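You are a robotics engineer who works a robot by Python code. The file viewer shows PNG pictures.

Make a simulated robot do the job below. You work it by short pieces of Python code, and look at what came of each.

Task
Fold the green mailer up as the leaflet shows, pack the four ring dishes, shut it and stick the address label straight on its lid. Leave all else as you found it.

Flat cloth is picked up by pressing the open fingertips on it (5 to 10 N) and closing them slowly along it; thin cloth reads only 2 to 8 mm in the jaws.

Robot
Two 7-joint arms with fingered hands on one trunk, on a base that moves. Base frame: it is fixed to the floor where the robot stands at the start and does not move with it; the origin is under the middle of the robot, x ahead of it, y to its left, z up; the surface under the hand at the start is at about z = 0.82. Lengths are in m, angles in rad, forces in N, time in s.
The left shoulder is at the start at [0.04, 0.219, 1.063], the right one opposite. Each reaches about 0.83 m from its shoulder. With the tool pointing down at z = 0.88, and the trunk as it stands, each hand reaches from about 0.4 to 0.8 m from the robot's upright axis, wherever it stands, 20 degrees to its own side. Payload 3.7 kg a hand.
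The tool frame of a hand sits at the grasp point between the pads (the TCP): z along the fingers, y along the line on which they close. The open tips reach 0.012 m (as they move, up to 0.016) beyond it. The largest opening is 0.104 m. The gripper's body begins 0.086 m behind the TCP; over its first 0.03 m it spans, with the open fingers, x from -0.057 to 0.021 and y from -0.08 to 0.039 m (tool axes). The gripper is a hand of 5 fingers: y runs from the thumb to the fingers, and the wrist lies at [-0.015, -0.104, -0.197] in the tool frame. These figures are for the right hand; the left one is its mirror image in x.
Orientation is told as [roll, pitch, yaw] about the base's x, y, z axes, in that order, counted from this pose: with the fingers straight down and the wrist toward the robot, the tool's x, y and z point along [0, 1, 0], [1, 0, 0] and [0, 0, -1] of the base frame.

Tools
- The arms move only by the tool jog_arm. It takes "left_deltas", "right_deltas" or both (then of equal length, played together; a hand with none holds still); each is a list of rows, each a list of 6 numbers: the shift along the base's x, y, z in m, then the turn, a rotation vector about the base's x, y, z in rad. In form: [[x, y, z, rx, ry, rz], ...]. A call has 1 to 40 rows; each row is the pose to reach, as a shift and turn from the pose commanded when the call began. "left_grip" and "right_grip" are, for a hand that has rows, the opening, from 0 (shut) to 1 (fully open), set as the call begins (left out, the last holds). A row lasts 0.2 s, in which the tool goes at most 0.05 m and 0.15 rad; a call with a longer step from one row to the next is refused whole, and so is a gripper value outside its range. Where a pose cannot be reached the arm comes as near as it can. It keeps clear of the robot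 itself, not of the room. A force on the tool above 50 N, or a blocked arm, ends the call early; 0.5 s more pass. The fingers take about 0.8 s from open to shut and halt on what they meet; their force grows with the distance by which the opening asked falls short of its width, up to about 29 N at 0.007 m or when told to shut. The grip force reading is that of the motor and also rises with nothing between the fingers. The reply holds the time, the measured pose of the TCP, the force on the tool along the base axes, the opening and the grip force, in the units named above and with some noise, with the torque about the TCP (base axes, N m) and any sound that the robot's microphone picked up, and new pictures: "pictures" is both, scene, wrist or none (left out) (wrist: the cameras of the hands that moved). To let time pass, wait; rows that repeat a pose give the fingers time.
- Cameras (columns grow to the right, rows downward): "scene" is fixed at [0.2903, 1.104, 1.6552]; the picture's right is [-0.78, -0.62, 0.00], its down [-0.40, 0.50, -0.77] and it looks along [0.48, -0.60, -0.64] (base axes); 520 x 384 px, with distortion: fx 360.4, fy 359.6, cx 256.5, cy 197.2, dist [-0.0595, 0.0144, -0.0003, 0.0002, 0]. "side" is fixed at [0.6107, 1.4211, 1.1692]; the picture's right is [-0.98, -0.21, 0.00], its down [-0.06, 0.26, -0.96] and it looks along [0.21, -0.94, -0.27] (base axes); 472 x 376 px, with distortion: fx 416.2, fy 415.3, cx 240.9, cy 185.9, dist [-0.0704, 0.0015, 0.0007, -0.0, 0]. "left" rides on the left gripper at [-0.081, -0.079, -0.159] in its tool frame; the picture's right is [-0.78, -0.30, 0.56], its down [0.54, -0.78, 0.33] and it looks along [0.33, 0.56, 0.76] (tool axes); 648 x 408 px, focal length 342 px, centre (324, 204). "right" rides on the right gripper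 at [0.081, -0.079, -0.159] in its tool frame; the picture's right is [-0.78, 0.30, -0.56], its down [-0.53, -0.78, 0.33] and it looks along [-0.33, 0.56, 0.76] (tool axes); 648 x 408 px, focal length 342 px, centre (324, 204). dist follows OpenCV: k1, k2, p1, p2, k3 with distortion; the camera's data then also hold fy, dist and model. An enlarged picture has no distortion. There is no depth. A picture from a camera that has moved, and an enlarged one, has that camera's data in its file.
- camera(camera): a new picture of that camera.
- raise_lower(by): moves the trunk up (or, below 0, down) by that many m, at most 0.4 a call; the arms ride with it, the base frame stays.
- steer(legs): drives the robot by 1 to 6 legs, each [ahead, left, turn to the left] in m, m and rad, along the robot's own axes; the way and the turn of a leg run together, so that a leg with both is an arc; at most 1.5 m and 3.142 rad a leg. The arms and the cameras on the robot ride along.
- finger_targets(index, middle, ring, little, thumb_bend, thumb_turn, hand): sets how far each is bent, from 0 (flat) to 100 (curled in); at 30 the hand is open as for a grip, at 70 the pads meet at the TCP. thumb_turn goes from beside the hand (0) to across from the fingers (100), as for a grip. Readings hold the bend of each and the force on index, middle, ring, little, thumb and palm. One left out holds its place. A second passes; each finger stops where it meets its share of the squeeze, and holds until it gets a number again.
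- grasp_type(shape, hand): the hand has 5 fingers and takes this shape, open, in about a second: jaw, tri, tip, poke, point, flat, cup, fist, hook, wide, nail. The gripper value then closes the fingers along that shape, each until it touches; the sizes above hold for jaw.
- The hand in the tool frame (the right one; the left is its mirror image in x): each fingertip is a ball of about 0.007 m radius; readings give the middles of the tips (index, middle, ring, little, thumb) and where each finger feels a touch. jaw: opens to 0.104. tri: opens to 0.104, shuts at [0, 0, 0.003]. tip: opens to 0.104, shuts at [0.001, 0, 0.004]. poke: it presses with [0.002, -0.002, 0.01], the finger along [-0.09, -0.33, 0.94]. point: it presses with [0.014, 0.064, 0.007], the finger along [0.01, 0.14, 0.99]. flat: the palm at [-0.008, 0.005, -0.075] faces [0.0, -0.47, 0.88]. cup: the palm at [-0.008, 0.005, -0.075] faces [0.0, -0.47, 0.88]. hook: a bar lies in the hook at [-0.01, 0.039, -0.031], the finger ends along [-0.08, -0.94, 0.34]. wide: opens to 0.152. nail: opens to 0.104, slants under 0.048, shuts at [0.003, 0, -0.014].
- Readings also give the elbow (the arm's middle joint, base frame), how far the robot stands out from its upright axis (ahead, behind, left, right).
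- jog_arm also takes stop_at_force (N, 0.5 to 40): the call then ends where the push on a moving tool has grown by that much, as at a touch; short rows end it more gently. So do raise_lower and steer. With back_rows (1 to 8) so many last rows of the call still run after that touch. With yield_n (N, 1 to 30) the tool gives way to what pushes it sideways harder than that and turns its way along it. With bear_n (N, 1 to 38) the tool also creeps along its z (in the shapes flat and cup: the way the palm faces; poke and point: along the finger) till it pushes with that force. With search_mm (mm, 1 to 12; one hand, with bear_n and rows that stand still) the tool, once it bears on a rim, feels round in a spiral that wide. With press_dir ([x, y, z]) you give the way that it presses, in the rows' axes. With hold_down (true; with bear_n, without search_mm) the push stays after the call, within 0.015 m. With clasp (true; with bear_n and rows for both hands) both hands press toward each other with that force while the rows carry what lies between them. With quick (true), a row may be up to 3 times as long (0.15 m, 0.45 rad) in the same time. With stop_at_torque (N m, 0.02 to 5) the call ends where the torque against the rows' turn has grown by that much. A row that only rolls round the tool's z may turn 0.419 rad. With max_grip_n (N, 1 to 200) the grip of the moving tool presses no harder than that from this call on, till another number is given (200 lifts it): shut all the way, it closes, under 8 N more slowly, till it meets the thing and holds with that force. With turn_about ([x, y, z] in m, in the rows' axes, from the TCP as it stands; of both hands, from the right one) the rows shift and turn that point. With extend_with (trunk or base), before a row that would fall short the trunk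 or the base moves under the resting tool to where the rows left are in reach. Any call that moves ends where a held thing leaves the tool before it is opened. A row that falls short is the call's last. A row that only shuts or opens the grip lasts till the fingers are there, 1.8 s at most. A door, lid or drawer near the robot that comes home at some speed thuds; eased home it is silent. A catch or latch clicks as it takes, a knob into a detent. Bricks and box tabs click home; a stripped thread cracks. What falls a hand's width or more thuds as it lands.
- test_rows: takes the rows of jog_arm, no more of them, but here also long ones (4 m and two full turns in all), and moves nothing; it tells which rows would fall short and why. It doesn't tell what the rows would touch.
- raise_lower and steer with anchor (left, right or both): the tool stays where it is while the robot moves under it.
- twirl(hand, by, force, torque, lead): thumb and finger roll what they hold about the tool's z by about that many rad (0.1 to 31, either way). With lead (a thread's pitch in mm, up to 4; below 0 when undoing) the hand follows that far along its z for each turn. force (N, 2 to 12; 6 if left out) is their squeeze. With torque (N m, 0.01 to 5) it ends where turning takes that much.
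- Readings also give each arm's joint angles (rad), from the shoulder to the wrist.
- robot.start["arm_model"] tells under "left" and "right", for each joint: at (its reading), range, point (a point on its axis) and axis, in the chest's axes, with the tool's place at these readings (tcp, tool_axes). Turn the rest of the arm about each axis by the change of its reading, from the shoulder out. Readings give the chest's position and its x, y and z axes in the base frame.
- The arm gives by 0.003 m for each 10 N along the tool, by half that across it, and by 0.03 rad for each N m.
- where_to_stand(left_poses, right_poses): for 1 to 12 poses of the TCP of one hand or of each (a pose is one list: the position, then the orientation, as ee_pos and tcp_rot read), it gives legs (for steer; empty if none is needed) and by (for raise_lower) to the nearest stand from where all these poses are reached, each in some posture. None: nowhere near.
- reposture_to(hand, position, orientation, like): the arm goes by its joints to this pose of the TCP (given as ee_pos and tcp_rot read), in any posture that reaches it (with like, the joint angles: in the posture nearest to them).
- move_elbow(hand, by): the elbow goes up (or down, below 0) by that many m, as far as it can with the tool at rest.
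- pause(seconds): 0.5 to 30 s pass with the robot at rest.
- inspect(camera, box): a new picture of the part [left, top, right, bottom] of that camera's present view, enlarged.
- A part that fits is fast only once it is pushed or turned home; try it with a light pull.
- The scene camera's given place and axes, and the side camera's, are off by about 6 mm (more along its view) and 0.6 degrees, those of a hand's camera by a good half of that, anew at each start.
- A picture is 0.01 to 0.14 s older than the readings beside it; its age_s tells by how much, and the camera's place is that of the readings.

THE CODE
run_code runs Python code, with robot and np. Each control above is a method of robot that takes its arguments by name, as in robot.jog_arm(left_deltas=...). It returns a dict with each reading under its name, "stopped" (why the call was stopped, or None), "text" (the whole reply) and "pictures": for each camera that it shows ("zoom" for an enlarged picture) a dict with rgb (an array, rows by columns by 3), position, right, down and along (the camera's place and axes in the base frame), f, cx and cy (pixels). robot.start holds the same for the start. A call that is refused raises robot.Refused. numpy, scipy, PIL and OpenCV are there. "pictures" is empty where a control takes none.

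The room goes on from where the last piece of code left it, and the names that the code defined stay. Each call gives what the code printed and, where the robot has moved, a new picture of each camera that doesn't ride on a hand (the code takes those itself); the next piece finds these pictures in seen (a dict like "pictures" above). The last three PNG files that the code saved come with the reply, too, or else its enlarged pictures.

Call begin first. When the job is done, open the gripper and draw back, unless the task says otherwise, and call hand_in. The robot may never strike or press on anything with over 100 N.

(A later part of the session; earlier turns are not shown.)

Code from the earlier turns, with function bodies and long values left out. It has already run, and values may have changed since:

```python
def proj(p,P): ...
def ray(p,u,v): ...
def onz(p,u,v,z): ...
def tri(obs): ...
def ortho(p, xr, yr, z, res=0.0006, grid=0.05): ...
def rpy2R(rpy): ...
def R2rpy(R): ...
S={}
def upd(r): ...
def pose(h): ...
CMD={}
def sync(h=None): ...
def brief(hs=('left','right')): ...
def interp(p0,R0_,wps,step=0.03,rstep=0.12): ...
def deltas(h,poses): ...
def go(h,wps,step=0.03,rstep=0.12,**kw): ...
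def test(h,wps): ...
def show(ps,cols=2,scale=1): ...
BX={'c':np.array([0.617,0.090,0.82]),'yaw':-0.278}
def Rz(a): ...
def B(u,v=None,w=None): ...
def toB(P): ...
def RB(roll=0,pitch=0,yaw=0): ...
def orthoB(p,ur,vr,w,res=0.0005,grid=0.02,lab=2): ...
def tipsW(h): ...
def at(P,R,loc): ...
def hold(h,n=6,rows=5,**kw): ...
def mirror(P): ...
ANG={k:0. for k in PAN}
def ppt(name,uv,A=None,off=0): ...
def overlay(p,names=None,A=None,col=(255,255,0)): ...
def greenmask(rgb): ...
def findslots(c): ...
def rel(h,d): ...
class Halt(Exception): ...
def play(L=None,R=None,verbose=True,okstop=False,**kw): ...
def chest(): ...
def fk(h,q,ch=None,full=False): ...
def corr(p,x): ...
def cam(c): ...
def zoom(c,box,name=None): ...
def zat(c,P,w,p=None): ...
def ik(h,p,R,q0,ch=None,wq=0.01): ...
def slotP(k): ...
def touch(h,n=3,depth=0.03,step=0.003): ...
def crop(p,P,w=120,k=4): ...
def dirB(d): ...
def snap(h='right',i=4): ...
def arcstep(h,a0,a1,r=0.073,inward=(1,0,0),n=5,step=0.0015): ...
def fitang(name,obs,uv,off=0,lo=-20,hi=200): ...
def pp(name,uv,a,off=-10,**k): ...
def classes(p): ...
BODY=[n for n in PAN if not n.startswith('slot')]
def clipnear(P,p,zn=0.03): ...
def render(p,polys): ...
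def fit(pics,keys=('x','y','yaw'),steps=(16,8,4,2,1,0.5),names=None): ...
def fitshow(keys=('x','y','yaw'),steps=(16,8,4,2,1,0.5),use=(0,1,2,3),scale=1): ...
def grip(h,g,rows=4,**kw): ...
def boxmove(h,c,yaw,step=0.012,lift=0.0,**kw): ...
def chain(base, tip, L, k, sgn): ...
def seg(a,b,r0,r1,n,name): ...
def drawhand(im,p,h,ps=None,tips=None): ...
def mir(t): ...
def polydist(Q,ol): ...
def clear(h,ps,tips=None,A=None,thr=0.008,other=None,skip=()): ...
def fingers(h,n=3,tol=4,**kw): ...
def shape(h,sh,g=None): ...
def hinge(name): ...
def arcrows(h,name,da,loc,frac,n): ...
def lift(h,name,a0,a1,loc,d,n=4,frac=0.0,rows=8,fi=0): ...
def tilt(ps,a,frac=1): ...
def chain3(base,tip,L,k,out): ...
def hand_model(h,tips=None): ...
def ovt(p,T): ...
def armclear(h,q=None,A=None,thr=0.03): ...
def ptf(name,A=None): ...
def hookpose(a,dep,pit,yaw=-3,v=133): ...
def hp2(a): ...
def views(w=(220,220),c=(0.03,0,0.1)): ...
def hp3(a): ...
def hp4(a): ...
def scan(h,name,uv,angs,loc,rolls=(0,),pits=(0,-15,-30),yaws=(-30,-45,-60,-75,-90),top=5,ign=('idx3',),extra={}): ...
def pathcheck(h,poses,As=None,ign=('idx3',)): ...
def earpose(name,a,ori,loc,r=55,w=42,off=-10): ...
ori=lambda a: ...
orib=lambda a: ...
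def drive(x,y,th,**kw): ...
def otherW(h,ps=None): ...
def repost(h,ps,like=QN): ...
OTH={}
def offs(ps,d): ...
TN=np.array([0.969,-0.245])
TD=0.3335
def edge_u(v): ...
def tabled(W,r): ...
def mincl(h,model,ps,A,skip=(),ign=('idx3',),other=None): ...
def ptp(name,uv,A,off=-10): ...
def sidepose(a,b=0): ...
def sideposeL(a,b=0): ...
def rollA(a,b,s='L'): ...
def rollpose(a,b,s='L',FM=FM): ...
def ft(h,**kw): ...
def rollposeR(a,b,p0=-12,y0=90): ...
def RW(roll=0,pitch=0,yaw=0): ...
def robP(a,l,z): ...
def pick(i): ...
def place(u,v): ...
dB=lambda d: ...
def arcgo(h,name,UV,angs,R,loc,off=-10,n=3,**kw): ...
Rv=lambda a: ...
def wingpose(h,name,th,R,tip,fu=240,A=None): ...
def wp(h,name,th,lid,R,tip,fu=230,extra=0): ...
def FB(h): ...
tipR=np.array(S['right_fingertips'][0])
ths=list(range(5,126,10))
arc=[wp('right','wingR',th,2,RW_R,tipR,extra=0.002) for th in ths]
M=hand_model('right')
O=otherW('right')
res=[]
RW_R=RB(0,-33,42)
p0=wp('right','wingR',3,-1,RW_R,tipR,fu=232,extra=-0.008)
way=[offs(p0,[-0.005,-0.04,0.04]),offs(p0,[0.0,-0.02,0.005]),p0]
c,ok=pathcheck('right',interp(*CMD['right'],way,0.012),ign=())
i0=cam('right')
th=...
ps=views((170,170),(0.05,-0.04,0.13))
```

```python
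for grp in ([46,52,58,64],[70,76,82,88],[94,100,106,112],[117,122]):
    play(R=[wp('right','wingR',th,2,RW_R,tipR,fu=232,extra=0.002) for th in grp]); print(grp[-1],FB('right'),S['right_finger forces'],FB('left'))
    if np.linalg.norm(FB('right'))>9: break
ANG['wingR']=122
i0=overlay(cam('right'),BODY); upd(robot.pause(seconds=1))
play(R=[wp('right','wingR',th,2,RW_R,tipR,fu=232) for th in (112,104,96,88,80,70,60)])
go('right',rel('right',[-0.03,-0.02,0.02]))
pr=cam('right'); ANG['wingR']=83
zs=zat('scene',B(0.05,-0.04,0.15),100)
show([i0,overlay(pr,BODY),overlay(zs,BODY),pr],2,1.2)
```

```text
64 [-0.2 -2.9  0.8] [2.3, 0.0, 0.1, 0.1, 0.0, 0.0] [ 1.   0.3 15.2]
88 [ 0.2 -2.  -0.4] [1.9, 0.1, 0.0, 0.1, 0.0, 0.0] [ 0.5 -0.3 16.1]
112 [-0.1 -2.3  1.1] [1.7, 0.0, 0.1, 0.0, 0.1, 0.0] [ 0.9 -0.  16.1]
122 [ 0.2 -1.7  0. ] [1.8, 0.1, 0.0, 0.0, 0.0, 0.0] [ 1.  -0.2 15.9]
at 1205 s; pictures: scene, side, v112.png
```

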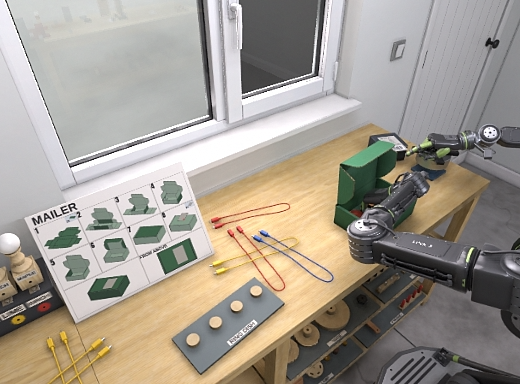

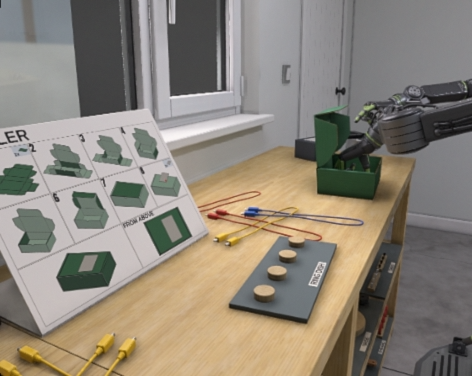

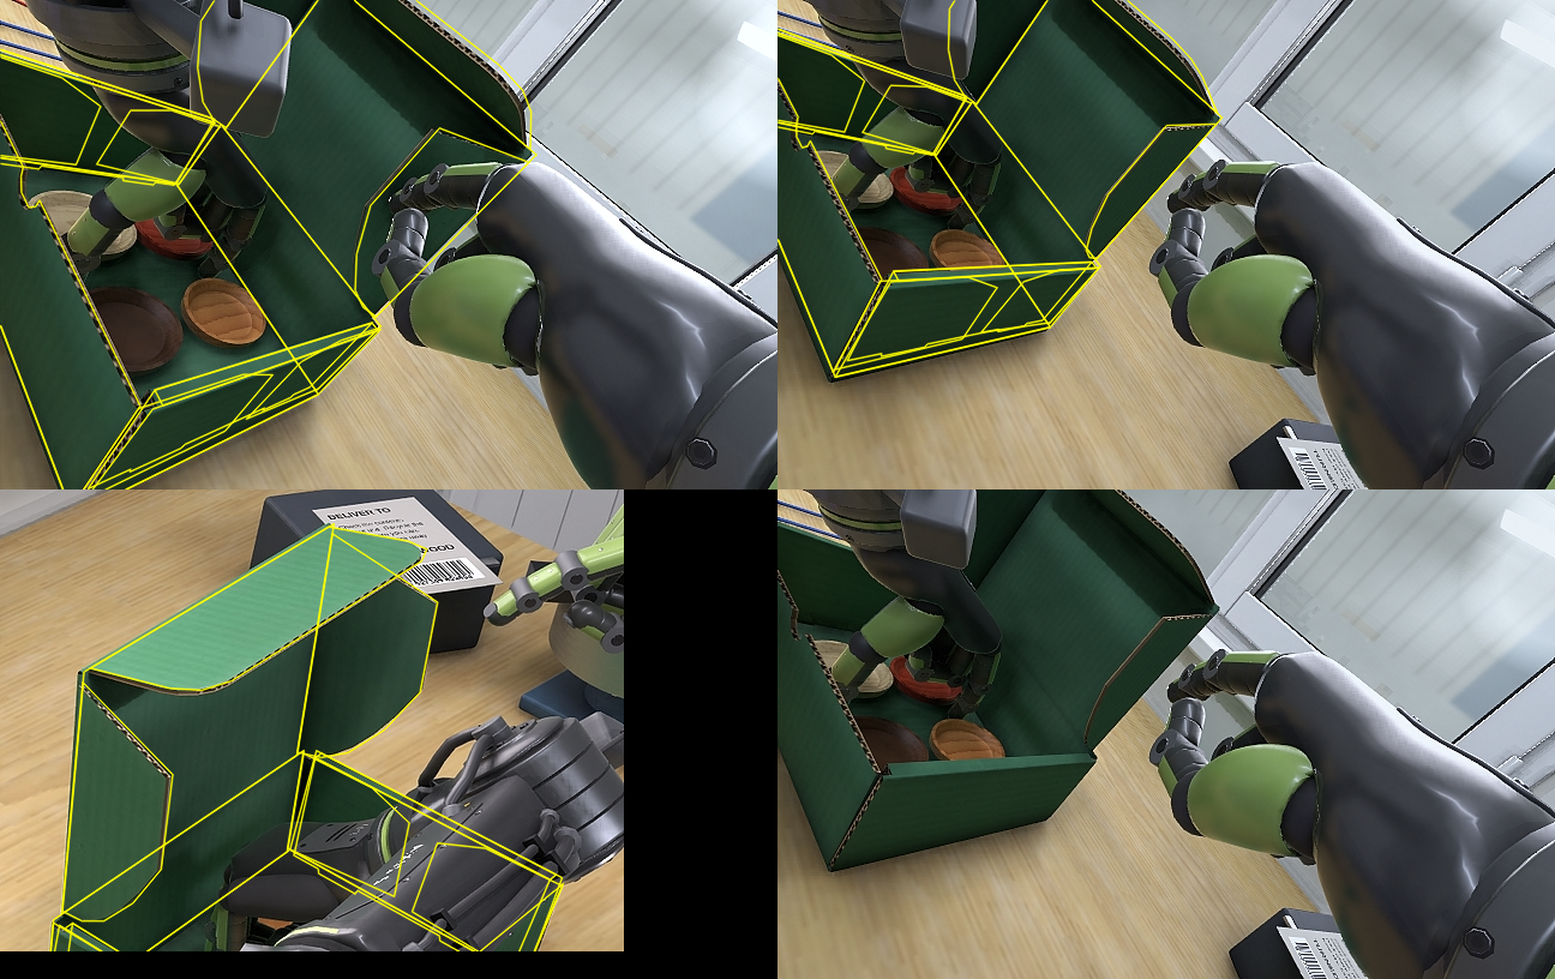

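```python
ANG['wingR']=84
go('right',[(B(-0.03,-0.2,0.19),RB(25,0,10))],step=0.03)
sync('left')
go('left',rel('left',[0,0,0.012]),step=0.004,okstop=True)
way=[(B(0.0,0.003,0.095),RB(0,0,0)),(B(-0.05,0.003,0.13),RB(0,0,0)),(B(-0.065,0.05,0.2),RB(0,0,-10)),(B(-0.04,0.08,0.3),RB(0,10,-10))]
c,ok=pathcheck('left',interp(*CMD['left'],way,0.02),ign=()); assert ok and c>0.0
go('left',way,step=0.025)
shape('left','jaw',1.0); shape('right','tip',0.45); upd(robot.pause(seconds=1))
print(S['left_fingertips'],S['right_fingertips'])
ps=views((190,170),(0.05,0.0,0.13)); fit(ps,keys=('x','y','yaw','lid'),steps=(2,1,0.5))
show([overlay(p,BODY) for p in ps],2,1.2)
show([orthoB(ps[1],(-0.1,0.1),(-0.16,-0.06),0.079,0.00025,0.01),orthoB(ps[0],(-0.1,0.1),(-0.16,-0.06),0.079,0.00025,0.01),orthoB(zat('scene',B(0,-0.11,0.08),90),(-0.1,0.1),(-0.16,-0.06),0.079,0.00025,0.01)],3,1)
```

```text
!! left off by 0.0091 m 0.009 rad
  check left 13.6 ('th2-front', 0) every row is in reach
  !! left off by 0.0068 m 0.011 rad
  !! left off by 0.0069 m 0.011 rad
[[-0.0056, 0.06, 0.0029], [0.0108, 0.0588, 0.0045], [0.0284, 0.059, 0.0002], [0.0423, 0.0542, -0.0169], [0.0, -0.0599, 0.0015]] [[0.0006, 0.0299, 0.0036], [-0.0097, -0.0034, -0.0474], [-0.0253, -0.0073, -0.0555], [-0.0366, -0.0081, -0.0606], [-0.0005, -0.0309, 0.0032]]
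fit c [0.5375 0.1566 0.8205] yaw -0.1700 {'lid': -0.2}
at 1220 s; pictures: scene, side, v113.png, v114.png
```

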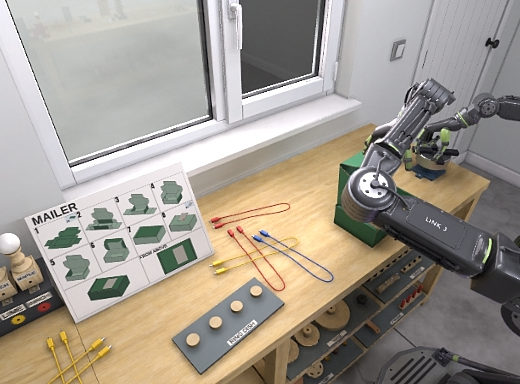

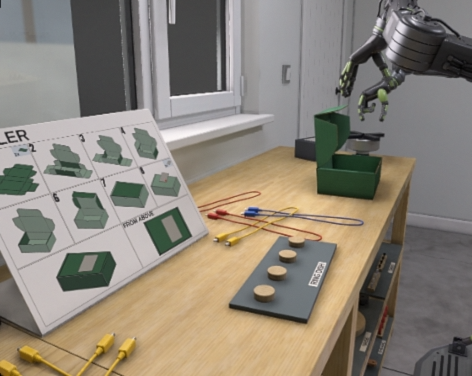

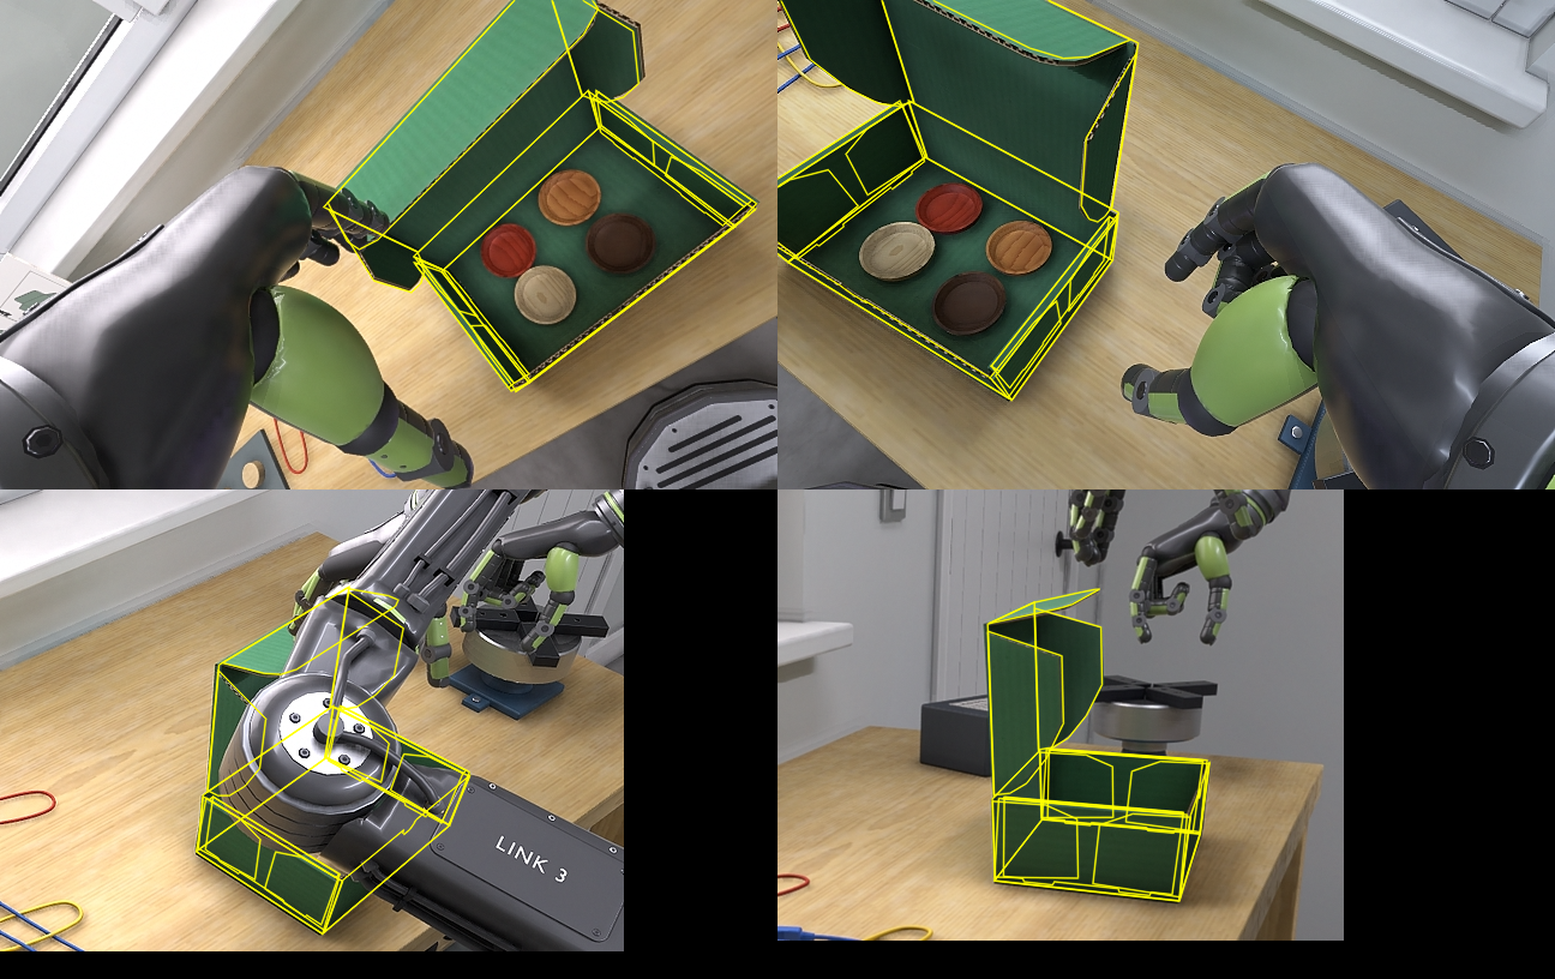

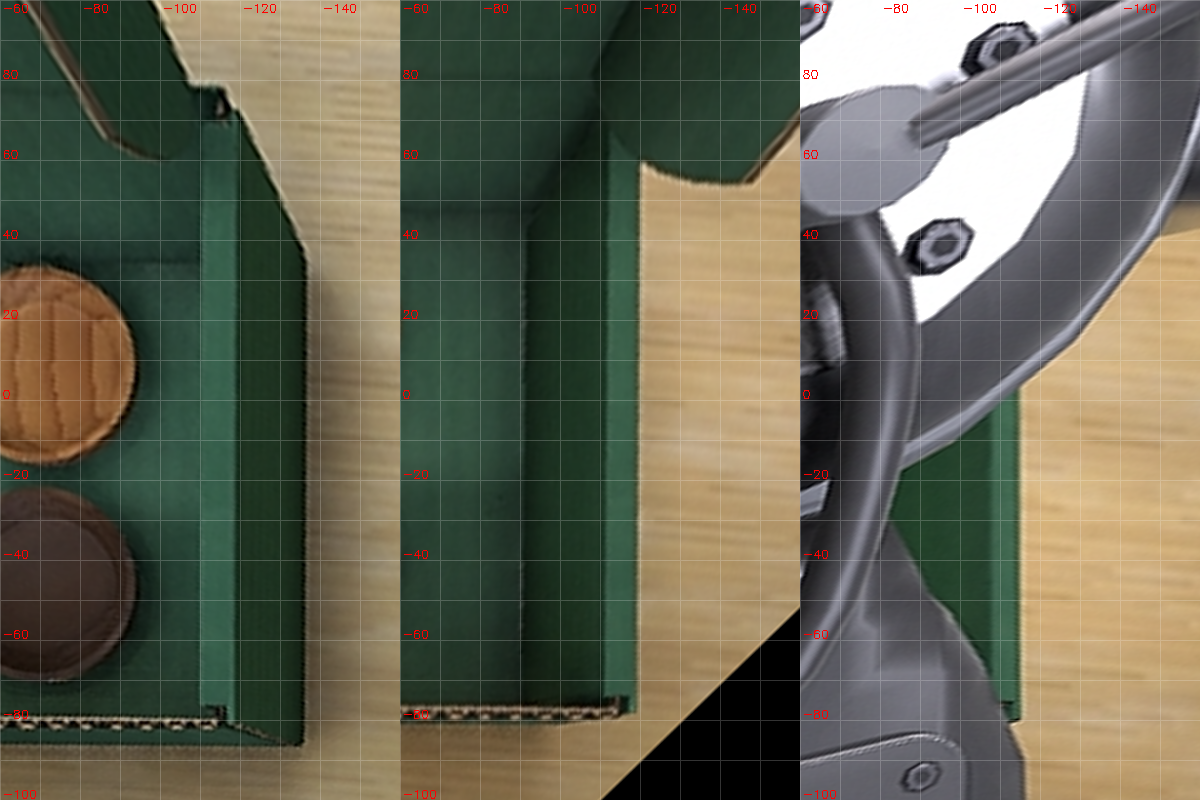

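```python
sync('left'); sync('right')
RH=RB(35,0,0); tR=np.array(S['right_fingertips']); mid=(tR[0]+tR[4])/2
PH=at(B(-0.028,-0.1155,0.087),RH,mid)
way=[offs(PH,[0,-0.02,0.05]),offs(PH,[0,0,0.012])]
pathcheck('right',interp(*CMD['right'],way,0.02),ign=())
print(clear('right',PH,thr=0.025))
for l in (20,40,60,80,95): print(l,clear('right',PH,A={'lid':l,'wingR':90,'wingL':90,'tuck':81 if l<50 else 100},thr=0.008))
OTH['left']=None; OTH['right']=PH
tL=np.array(S['left_fingertips']); 
def lidpose(l,pit,fu=278,v=0.0,off=-10,tips=None): 
    t=(tL if tips is None else tips)[1]
    return at(pp('lid',(fu,v*1000),l,off=off),RB(0,pit,0),t)
for pit in (15,0,-15):
    print(pit,[ (l,mincl('left',hand_model('left'),lidpose(l,pit,v=0.02),{'lid':l},ign=('idx3','mid3','ring3'),other=otherW('left'))) for l in (0,15,30,45,55)])
OTH['right']=None
```

```text
check right 11.5 ('th3-spR', 7) every row is in reach
{'th3-front': 17, 'idx3-feR': 21, 'th3-feR': 6, 'idx3-beR': 17, 'idx1-wingR': 16, 'idx2-wingR': 18, 'idx2-sideR': 15, 'idx3-sideR': 3, 'th2-sideR': 22, 'th3-sideR': 3, 'idx2-spR': 13, 'idx3-spR': 0, 'th2-spR': 20, 'th3-spR': 0, 'idx2-inR': 18, 'idx3-inR': 4, 'th3-inR': 4}
20 {'th3-feR': 6, 'idx2-wingR': 7, 'idx3-sideR': 3, 'th3-sideR': 3, 'idx3-spR': 0, 'th3-spR': 0, 'idx3-inR': 4, 'th3-inR': 4}
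40 {'th3-feR': 6, 'idx2-wingR': 3, 'idx3-wingR': -2, 'idx3-sideR': 3, 'th3-sideR': 3, 'idx3-spR': 0, 'th3-spR': 0, 'idx3-inR': 4, 'th3-inR': 4}
60 {'th3-feR': 6, 'idx2-wingR': 3, 'idx3-wingR': -3, 'th3-wingR': 4, 'idx3-sideR': 3, 'th3-sideR': 3, 'idx3-spR': 0, 'th3-spR': 0, 'idx3-inR': 4, 'th3-inR': 4}
80 {'idx2-lid': 7, 'idx3-lid': 3, 'th3-tuck': 7, 'th3-feR': 6, 'idx2-wingR': 5, 'idx3-wingR': -3, 'th3-wingR': 1, 'idx3-sideR': 3, 'th3-sideR': 3, 'idx3-spR': 0, 'th3-spR': 0, 'idx3-inR': 4, 'th3-inR': 4}
95 {'idx3-lid': 5, 'th3-lid': 5, 'th3-feR': 6, 'idx3-wingR': 6, 'th3-wingR': 6, 'idx3-sideR': 3, 'th3-sideR': 3, 'idx3-spR': 0, 'th3-spR': 0, 'idx3-inR': 4, 'th3-inR': 4}
15 [(0, (-0.0034, 'ring2-lid')), (15, (0.0023, 'ring2-lid')), (30, (0.0078, 'ring2-lid')), (45, (0.0128, 'ring2-lid')), (55, (0.0154, 'mid2-lid'))]
0 [(0, (-0.008, 'ring2-lid')), (15, (-0.0034, 'ring2-lid')), (30, (0.0023, 'ring2-lid')), (45, (0.0078, 'ring2-lid')), (55, (0.0112, 'ring2-lid'))]
-15 [(0, (-0.0082, 'ring2-tuck')), (15, (-0.008, 'ring2-lid')), (30, (-0.0034, 'ring2-lid')), (45, (0.0023, 'ring2-lid')), (55, (0.006, 'ring2-lid'))]
at 1220 s; pictures: scene, side
```

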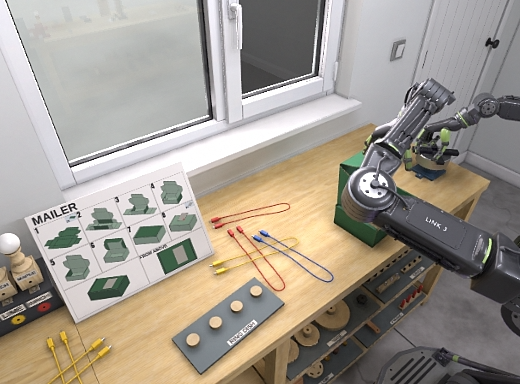

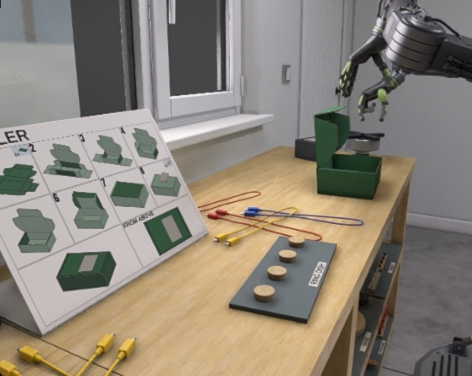

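```python
PH=at(B(-0.033,-0.1160,0.087),RH,mid)
go('right',[offs(PH,[0,-0.02,0.05]),offs(PH,[0,0,0.012])],step=0.02); upd(robot.pause(seconds=0.6)); print(toB(tipsW('right'))[[0,4]])
err=toB(tipsW('right'))[[0,4],1].mean()+0.116
go('right',rel('right',[0,-err,0]))
touch('right',3,0.022,0.002); print(toB(tipsW('right'))[[0,4]])
hold('right',12,rows=6,press_dir=[0,0,-1]); print(toB(tipsW('right'))[[0,4]])
show([cam('right'),zat('left',B(-0.03,-0.115,0.08),200)],2,1.2)
```

```text
[[-0.0036 -0.1146  0.0989]
 [-0.0644 -0.1158  0.0984]]
[[-0.0027 -0.1149  0.0863]
 [-0.0647 -0.1152  0.0858]]
right pos [0.4853 0.0462 0.9069] rpy [ 0.616 -0.006 -0.171] F [-1.8, -4.2, 12.8] w 0.0467 ff [3.1, 0.0, 0.0, 0.0, 11.1, 0.1]
[[-0.0033 -0.1146  0.0835]
 [-0.0647 -0.1156  0.0846]]
at 1227 s; pictures: scene, side, v115.png
```

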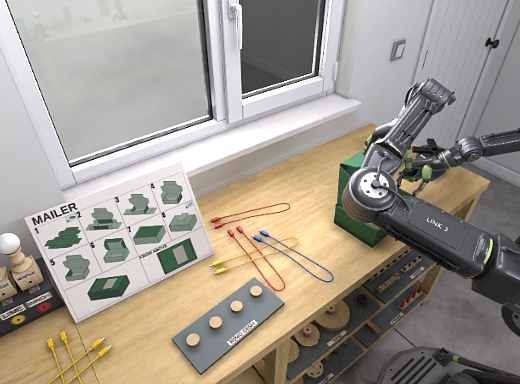

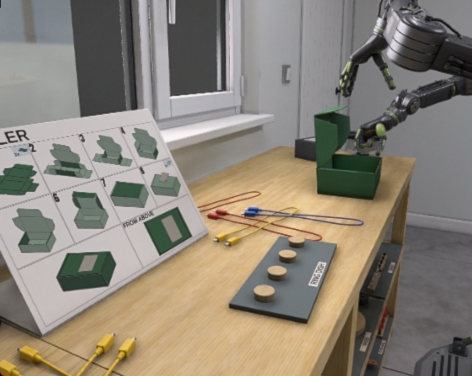

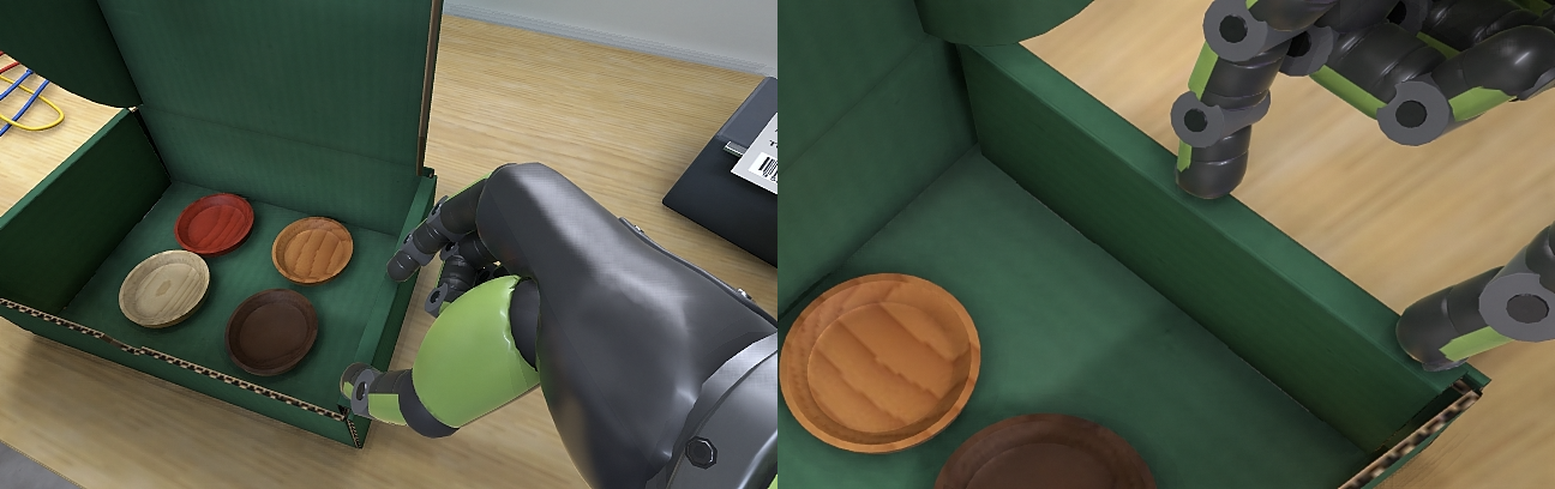

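```python
tL=np.array(S['left_fingertips'])
pitf=lambda l: float(np.interp(l,[0,20,50,70],[22,15,-5,-15]))
VL=0.0
p0=lidpose(0,22,fu=282,v=VL,off=-20)
way=[offs(p0,[0.0,0,0.06]),p0]
c,ok=pathcheck('left',interp(*CMD['left'],way,0.015),ign=()); assert ok and c>0.001
ls=list(range(0,56,5)); pathcheck('left',[lidpose(l,pitf(l),fu=282,v=VL) for l in ls],[{'lid':l} for l in ls],ign=('idx3','mid3','ring3'))
go('left',way[:1],step=0.03); go('left',way[1:],step=0.012,stop_at_force=3)
for l in range(0,33,4):
    go('left',lidpose(l,pitf(l),fu=282,v=VL),step=0.006); print(l,FB('left'),S['left_finger forces'],FB('right'))
    if np.linalg.norm(FB('left'))>5: break
ANG['lid']=l
ps=views((170,150),(0.03,0.0,0.12)); show([ps[0],ps[1],zat('right',B(0.06,-0.11,0.085),160),zat('right',B(0.06,0.11,0.085),130),ps[2],ps[3]],3,1)
```

```text
check left 8.2 ('mid3-lid', 12) every row is in reach
  check left 0.8 ('ring2-lid', 0) every row is in reach
0 [0.6 0.9 0. ] [0.2, 0.0, 0.1, 0.0, 0.1, 0.1] [-0.2 -2.7 12.6]
4 [0.2 0.5 0.2] [0.2, 0.1, 0.0, 0.0, 0.0, 0.0] [-0.  -2.8 12.1]
8 [ 0.3 -0.7 -0.7] [0.4, 0.3, 0.0, 0.0, 0.0, 0.1] [ 0.6 -3.9 12.4]
12 [ 1.2 -0.3  1.1] [0.3, 0.6, 0.1, 0.0, 0.1, 0.0] [ 0.7 -3.5 11.2]
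16 [ 0.2  0.  -0.5] [0.0, 0.7, 0.0, 0.0, 0.0, 0.0] [ 0.7 -4.3 11.2]
20 [1.  0.6 0.5] [0.2, 0.9, 0.0, 0.1, 0.0, 0.1] [ 0.3 -3.1 11.9]
24 [ 1.1 -0.3 -0.3] [0.0, 0.4, 0.0, 0.0, 0.0, 0.1] [-1.   0.9 -0.7]
28 [ 0.1 -0.3  0.6] [0.0, 0.1, 0.0, 0.5, 0.0, 0.0] [ 0.5 -0.7 -0.4]
32 [ 0.7 -0.1  1. ] [0.2, 0.1, 0.2, 0.0, 0.0, 0.0] [ 0.1 -0.5 -0.8]
at 1247 s; pictures: scene, side, v116.png
```

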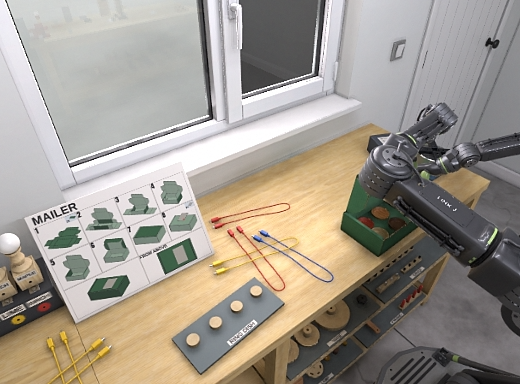

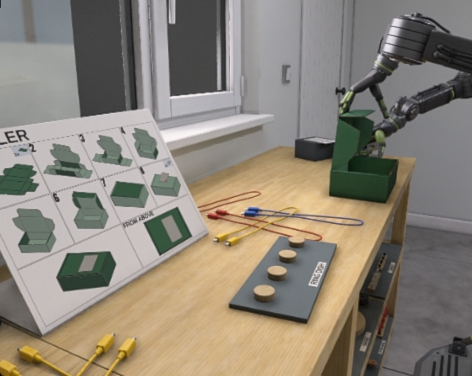

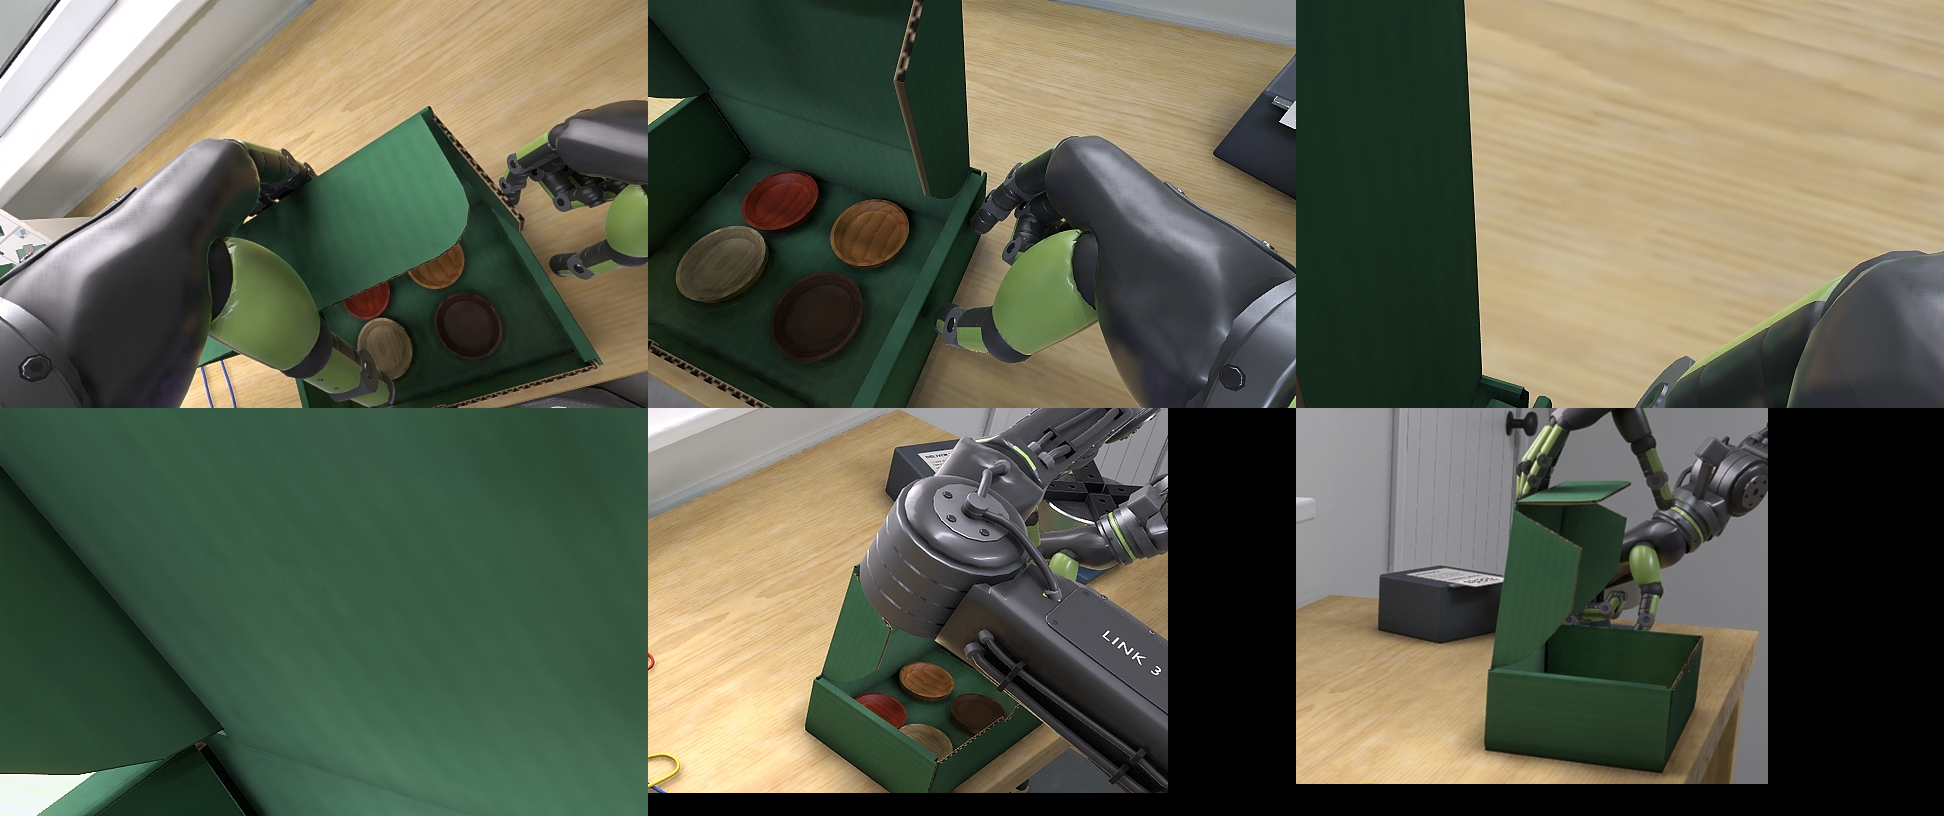

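```python
sync('left'); sync('right')
go('left',[rel('left',[0.012,0,0.01]),rel('left',[0.012,0,0.07])],step=0.015)
go('right',rel('right',[0,-0.04,0.05]),step=0.02)
BX['c']=B(-0.035,0.02,0); ANG['lid']=12
ps=views((170,150),(0.03,0.0,0.12)); fit(ps,keys=('x','y','yaw','lid'),steps=(8,4,2,1,0.5))
print('front corners to edge',[round(float(B(-0.08,v,0)[:2]@TN[:2]-TD),3) for v in(-0.12,0.12)])
show([overlay(p,BODY) for p in ps],2,1.2)
```

```text
fit c [0.4973 0.1788 0.8205] yaw -0.2225 {'lid': 8.4}
front corners to edge [0.028, 0.022]
at 1255 s; pictures: scene, side, v117.png
```

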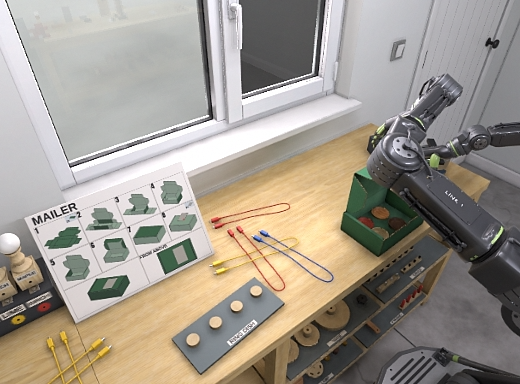

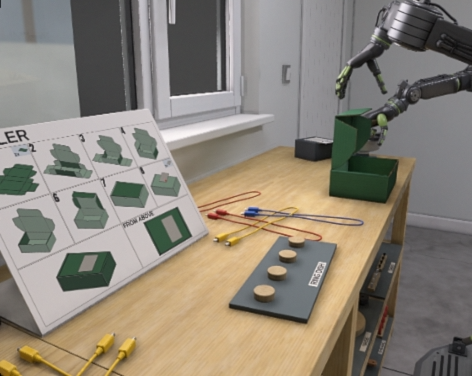

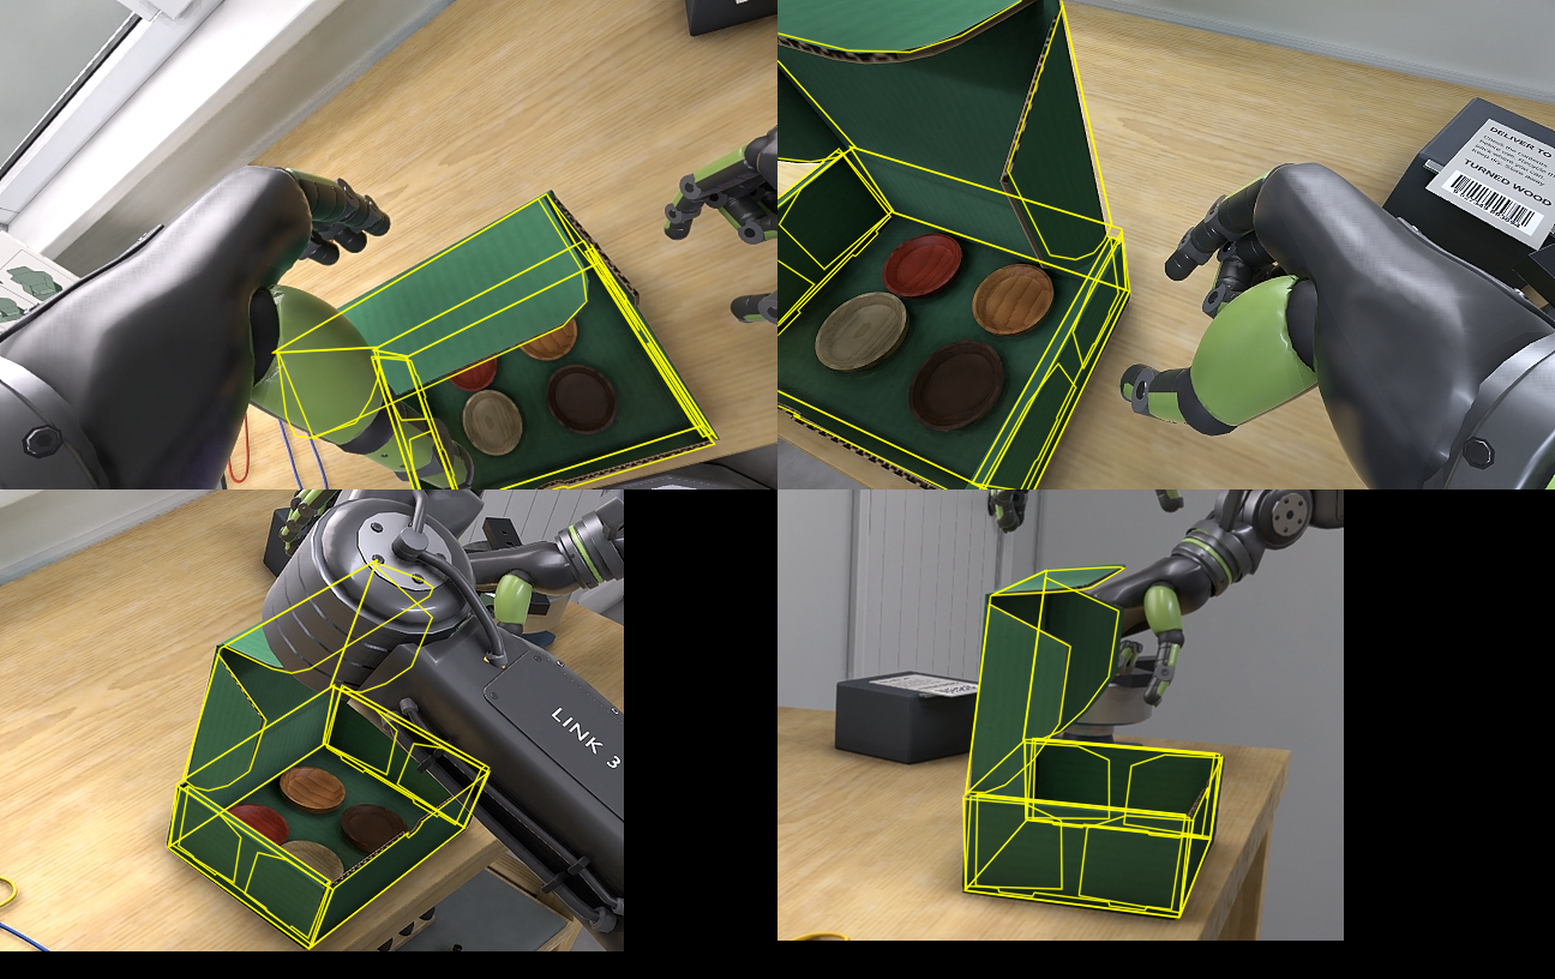

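```python
go('left',[(B(0.03,0.22,0.27),RB(0,0,-15))],step=0.03)
shape('right','jaw',0.35)
RF=RB(0,-25,0); PF=(B(-0.0795,0.012,0.052),RF)
way=[(B(-0.07,-0.08,0.15),RB(15,-15,0)),offs(PF,[-0.018,0,0.06]),offs(PF,[-0.006,0,0.02]),PF]
c,ok=pathcheck('right',interp(*CMD['right'],way,0.012),ign=())
for l in (30,40,45,50): print(l,clear('right',PF,A={'lid':l},thr=0.025))
q,e,er=ik('right',*PF,np.array(S['right_joint angles'])); print(q,e,armclear('right',q))
```

```text
  check right 2.9 ('idx2-wingR', 5) right hand would fall short: row 12, 13, 14, 15, 16, 17, 18 (row 12: joint 4 at its end (1 is at the shoulder); short by 0.011 m and 0.035 rad; another posture 
30 {'idx2-front': 19, 'idx3-front': 17, 'mid2-front': 23, 'mid3-front': 18, 'ring2-front': 18, 'ring3-front': 17, 'lit2-front': 19, 'lit3-front': 14, 'th3-front': 13}
40 {'idx2-front': 19, 'idx3-front': 17, 'mid2-front': 23, 'mid3-front': 18, 'ring2-front': 18, 'ring3-front': 17, 'lit2-front': 19, 'lit3-front': 14, 'th3-front': 13}
45 {'idx2-front': 19, 'idx3-front': 17, 'mid2-front': 23, 'mid3-front': 18, 'ring2-front': 18, 'ring3-front': 17, 'lit2-front': 19, 'lit3-front': 14, 'th3-front': 13, 'idx1-tuck': 15, 'palm-tuck': 11, 'mid1-tuck': 13, 'ring1-tuck': 16, 'lit1-tuck': 20}
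50 {'idx2-front': 19, 'idx3-front': 17, 'mid2-front': 23, 'mid3-front': 18, 'ring2-front': 18, 'ring3-front': 17, 'lit2-front': 19, 'lit3-front': 14, 'th3-front': 13, 'idx1-tuck': 2, 'palm-tuck': -2, 'mid1-tuck': 0, 'ring1-tuck': 3, 'lit1-tuck': 5}
[ 1.2856  0.2608 -1.9076  2.276   0.1001 -1.9209  1.9137] 9.974740264563225e-06 {}
at 1265 s; pictures: scene, side
```

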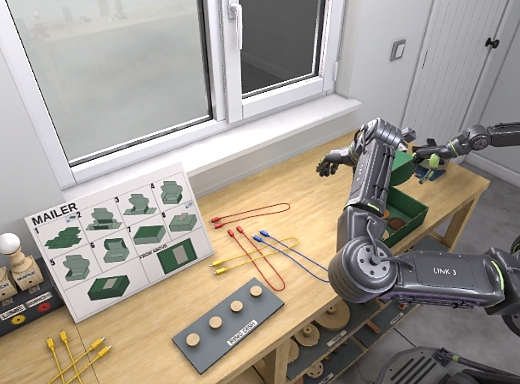

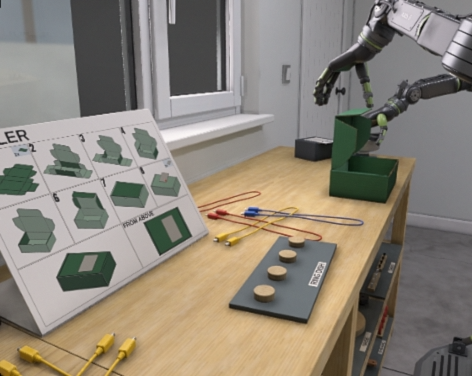

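```python
go('right',rel('right',[-0.01,-0.01,0.03]))
t=robP(-0.08,0,0); drive(t[0],t[1],S['robot x, y, heading'][2])
way=[(B(-0.09,-0.08,0.15),RB(15,-15,0)),offs(PF,[-0.018,0,0.06]),offs(PF,[-0.006,0,0.02]),PF]
c,ok=pathcheck('right',interp(*CMD['right'],way,0.012),ign=()); assert ok and c>0.003
go('right',way[:2],step=0.025); go('right',way[2:],step=0.01,stop_at_force=3); print(armclear('right'))
i0=cam('right')
grip('right',0.12,3); grip('right',0,5); brief(['right'])
show([overlay(i0,BODY),overlay(cam('right'),BODY),zat('side',B(0,0,0.08),150)],2,1.2)
```

```text
robot [-0.0265, 0.3335, -0.273] None
  check right 11.7 ('idx3-front', 21) every row is in reach
{}
right pos [0.4207 0.2082 0.8709] rpy [-0.002 -0.432 -0.219] F [-0.5, 0.2, -0.5] w 0.0007 ff [17.4, 5.3, 2.7, 0.0, 25.1, 0.0]
at 1284 s; pictures: scene, side, v118.png
```

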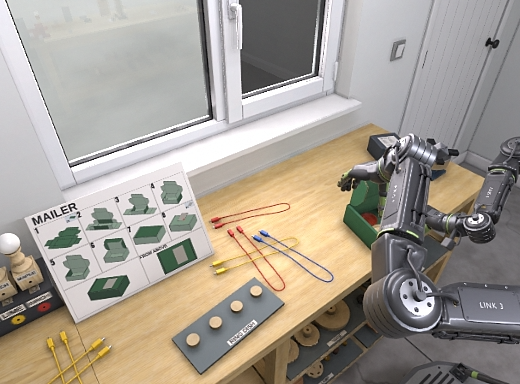

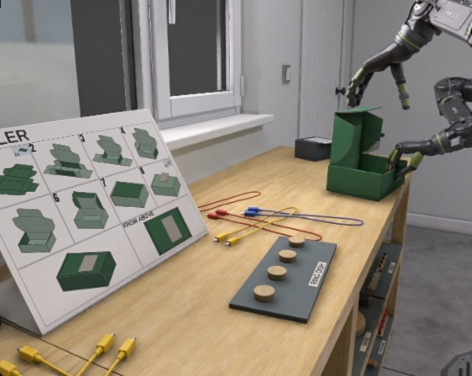

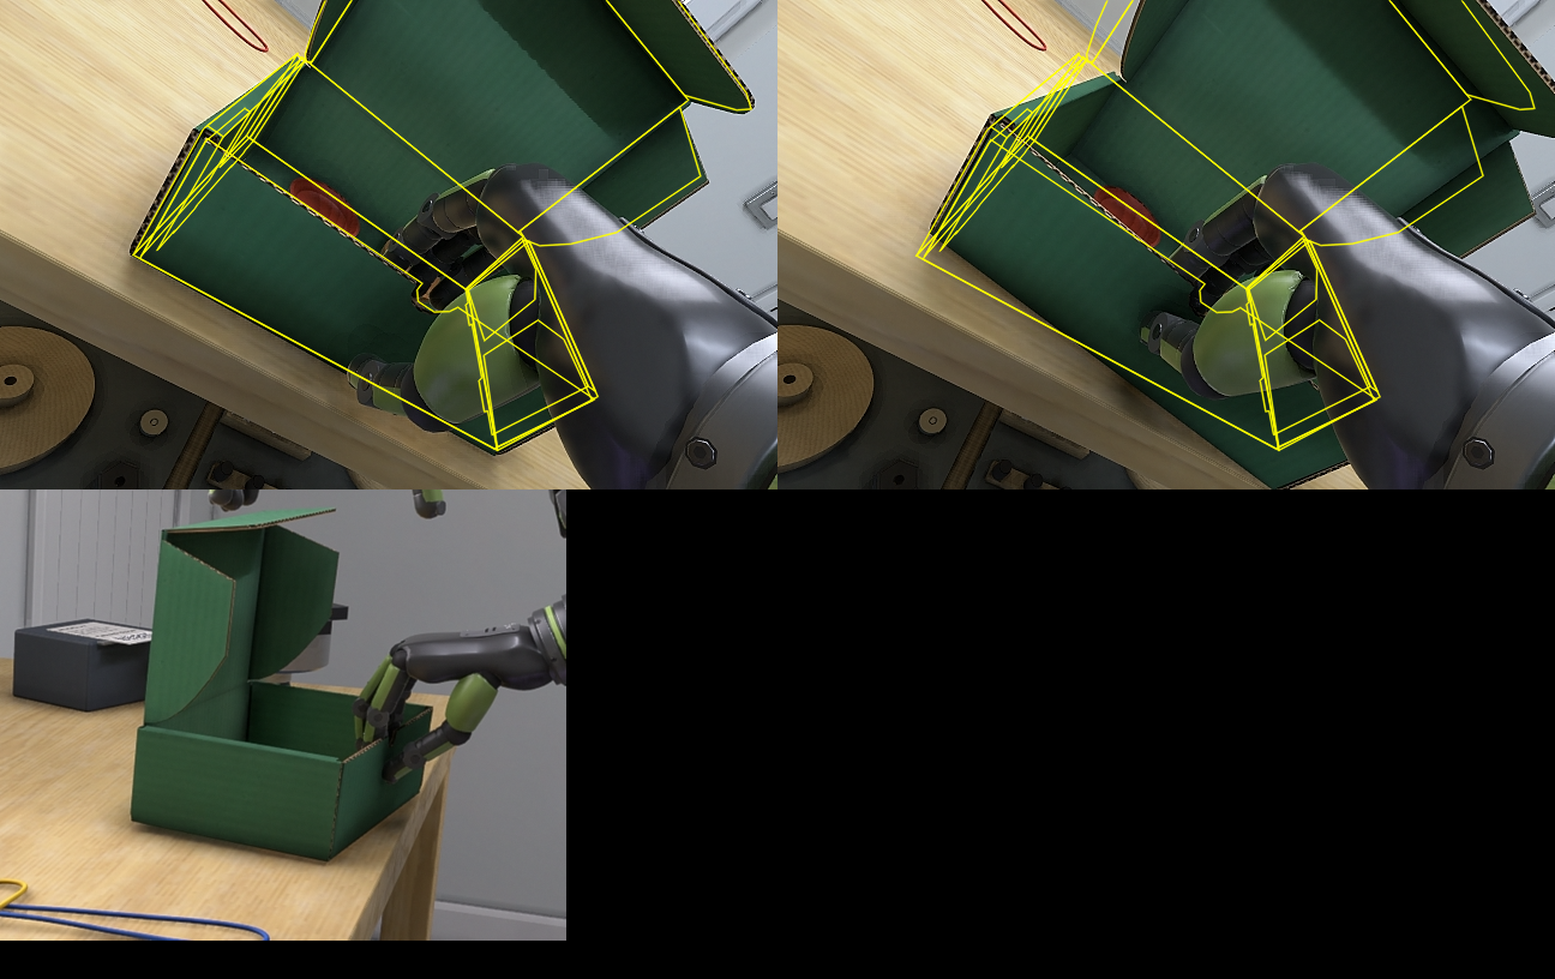

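```python
sync('right'); p,R=CMD['right']
go('right',[(p+dB([0.06,-0.012,0.0]),RB(0,-12,8))],step=0.008,rstep=0.03); brief(['right'])
BX['c']=B(0.06,-0.012,0); ANG.update(tilt=0,roll=0)
ps=views((170,150),(0.03,0.0,0.12)); fit(ps,keys=('x','y','yaw','lid'),steps=(8,4,2,1,0.5))
show([overlay(p,BODY) for p in ps],2,1.2)
```

```text
right pos [0.4785 0.1841 0.871 ] rpy [ 0.002 -0.213 -0.085] F [0.1, -0.1, -0.3] w 0.0 ff [16.4, 5.6, 1.7, 0.1, 23.5, 0.0]
fit c [0.5478 0.1531 0.8205] yaw -0.2925 {'lid': 6.8}
at 1292 s; pictures: scene, side, v119.png
```

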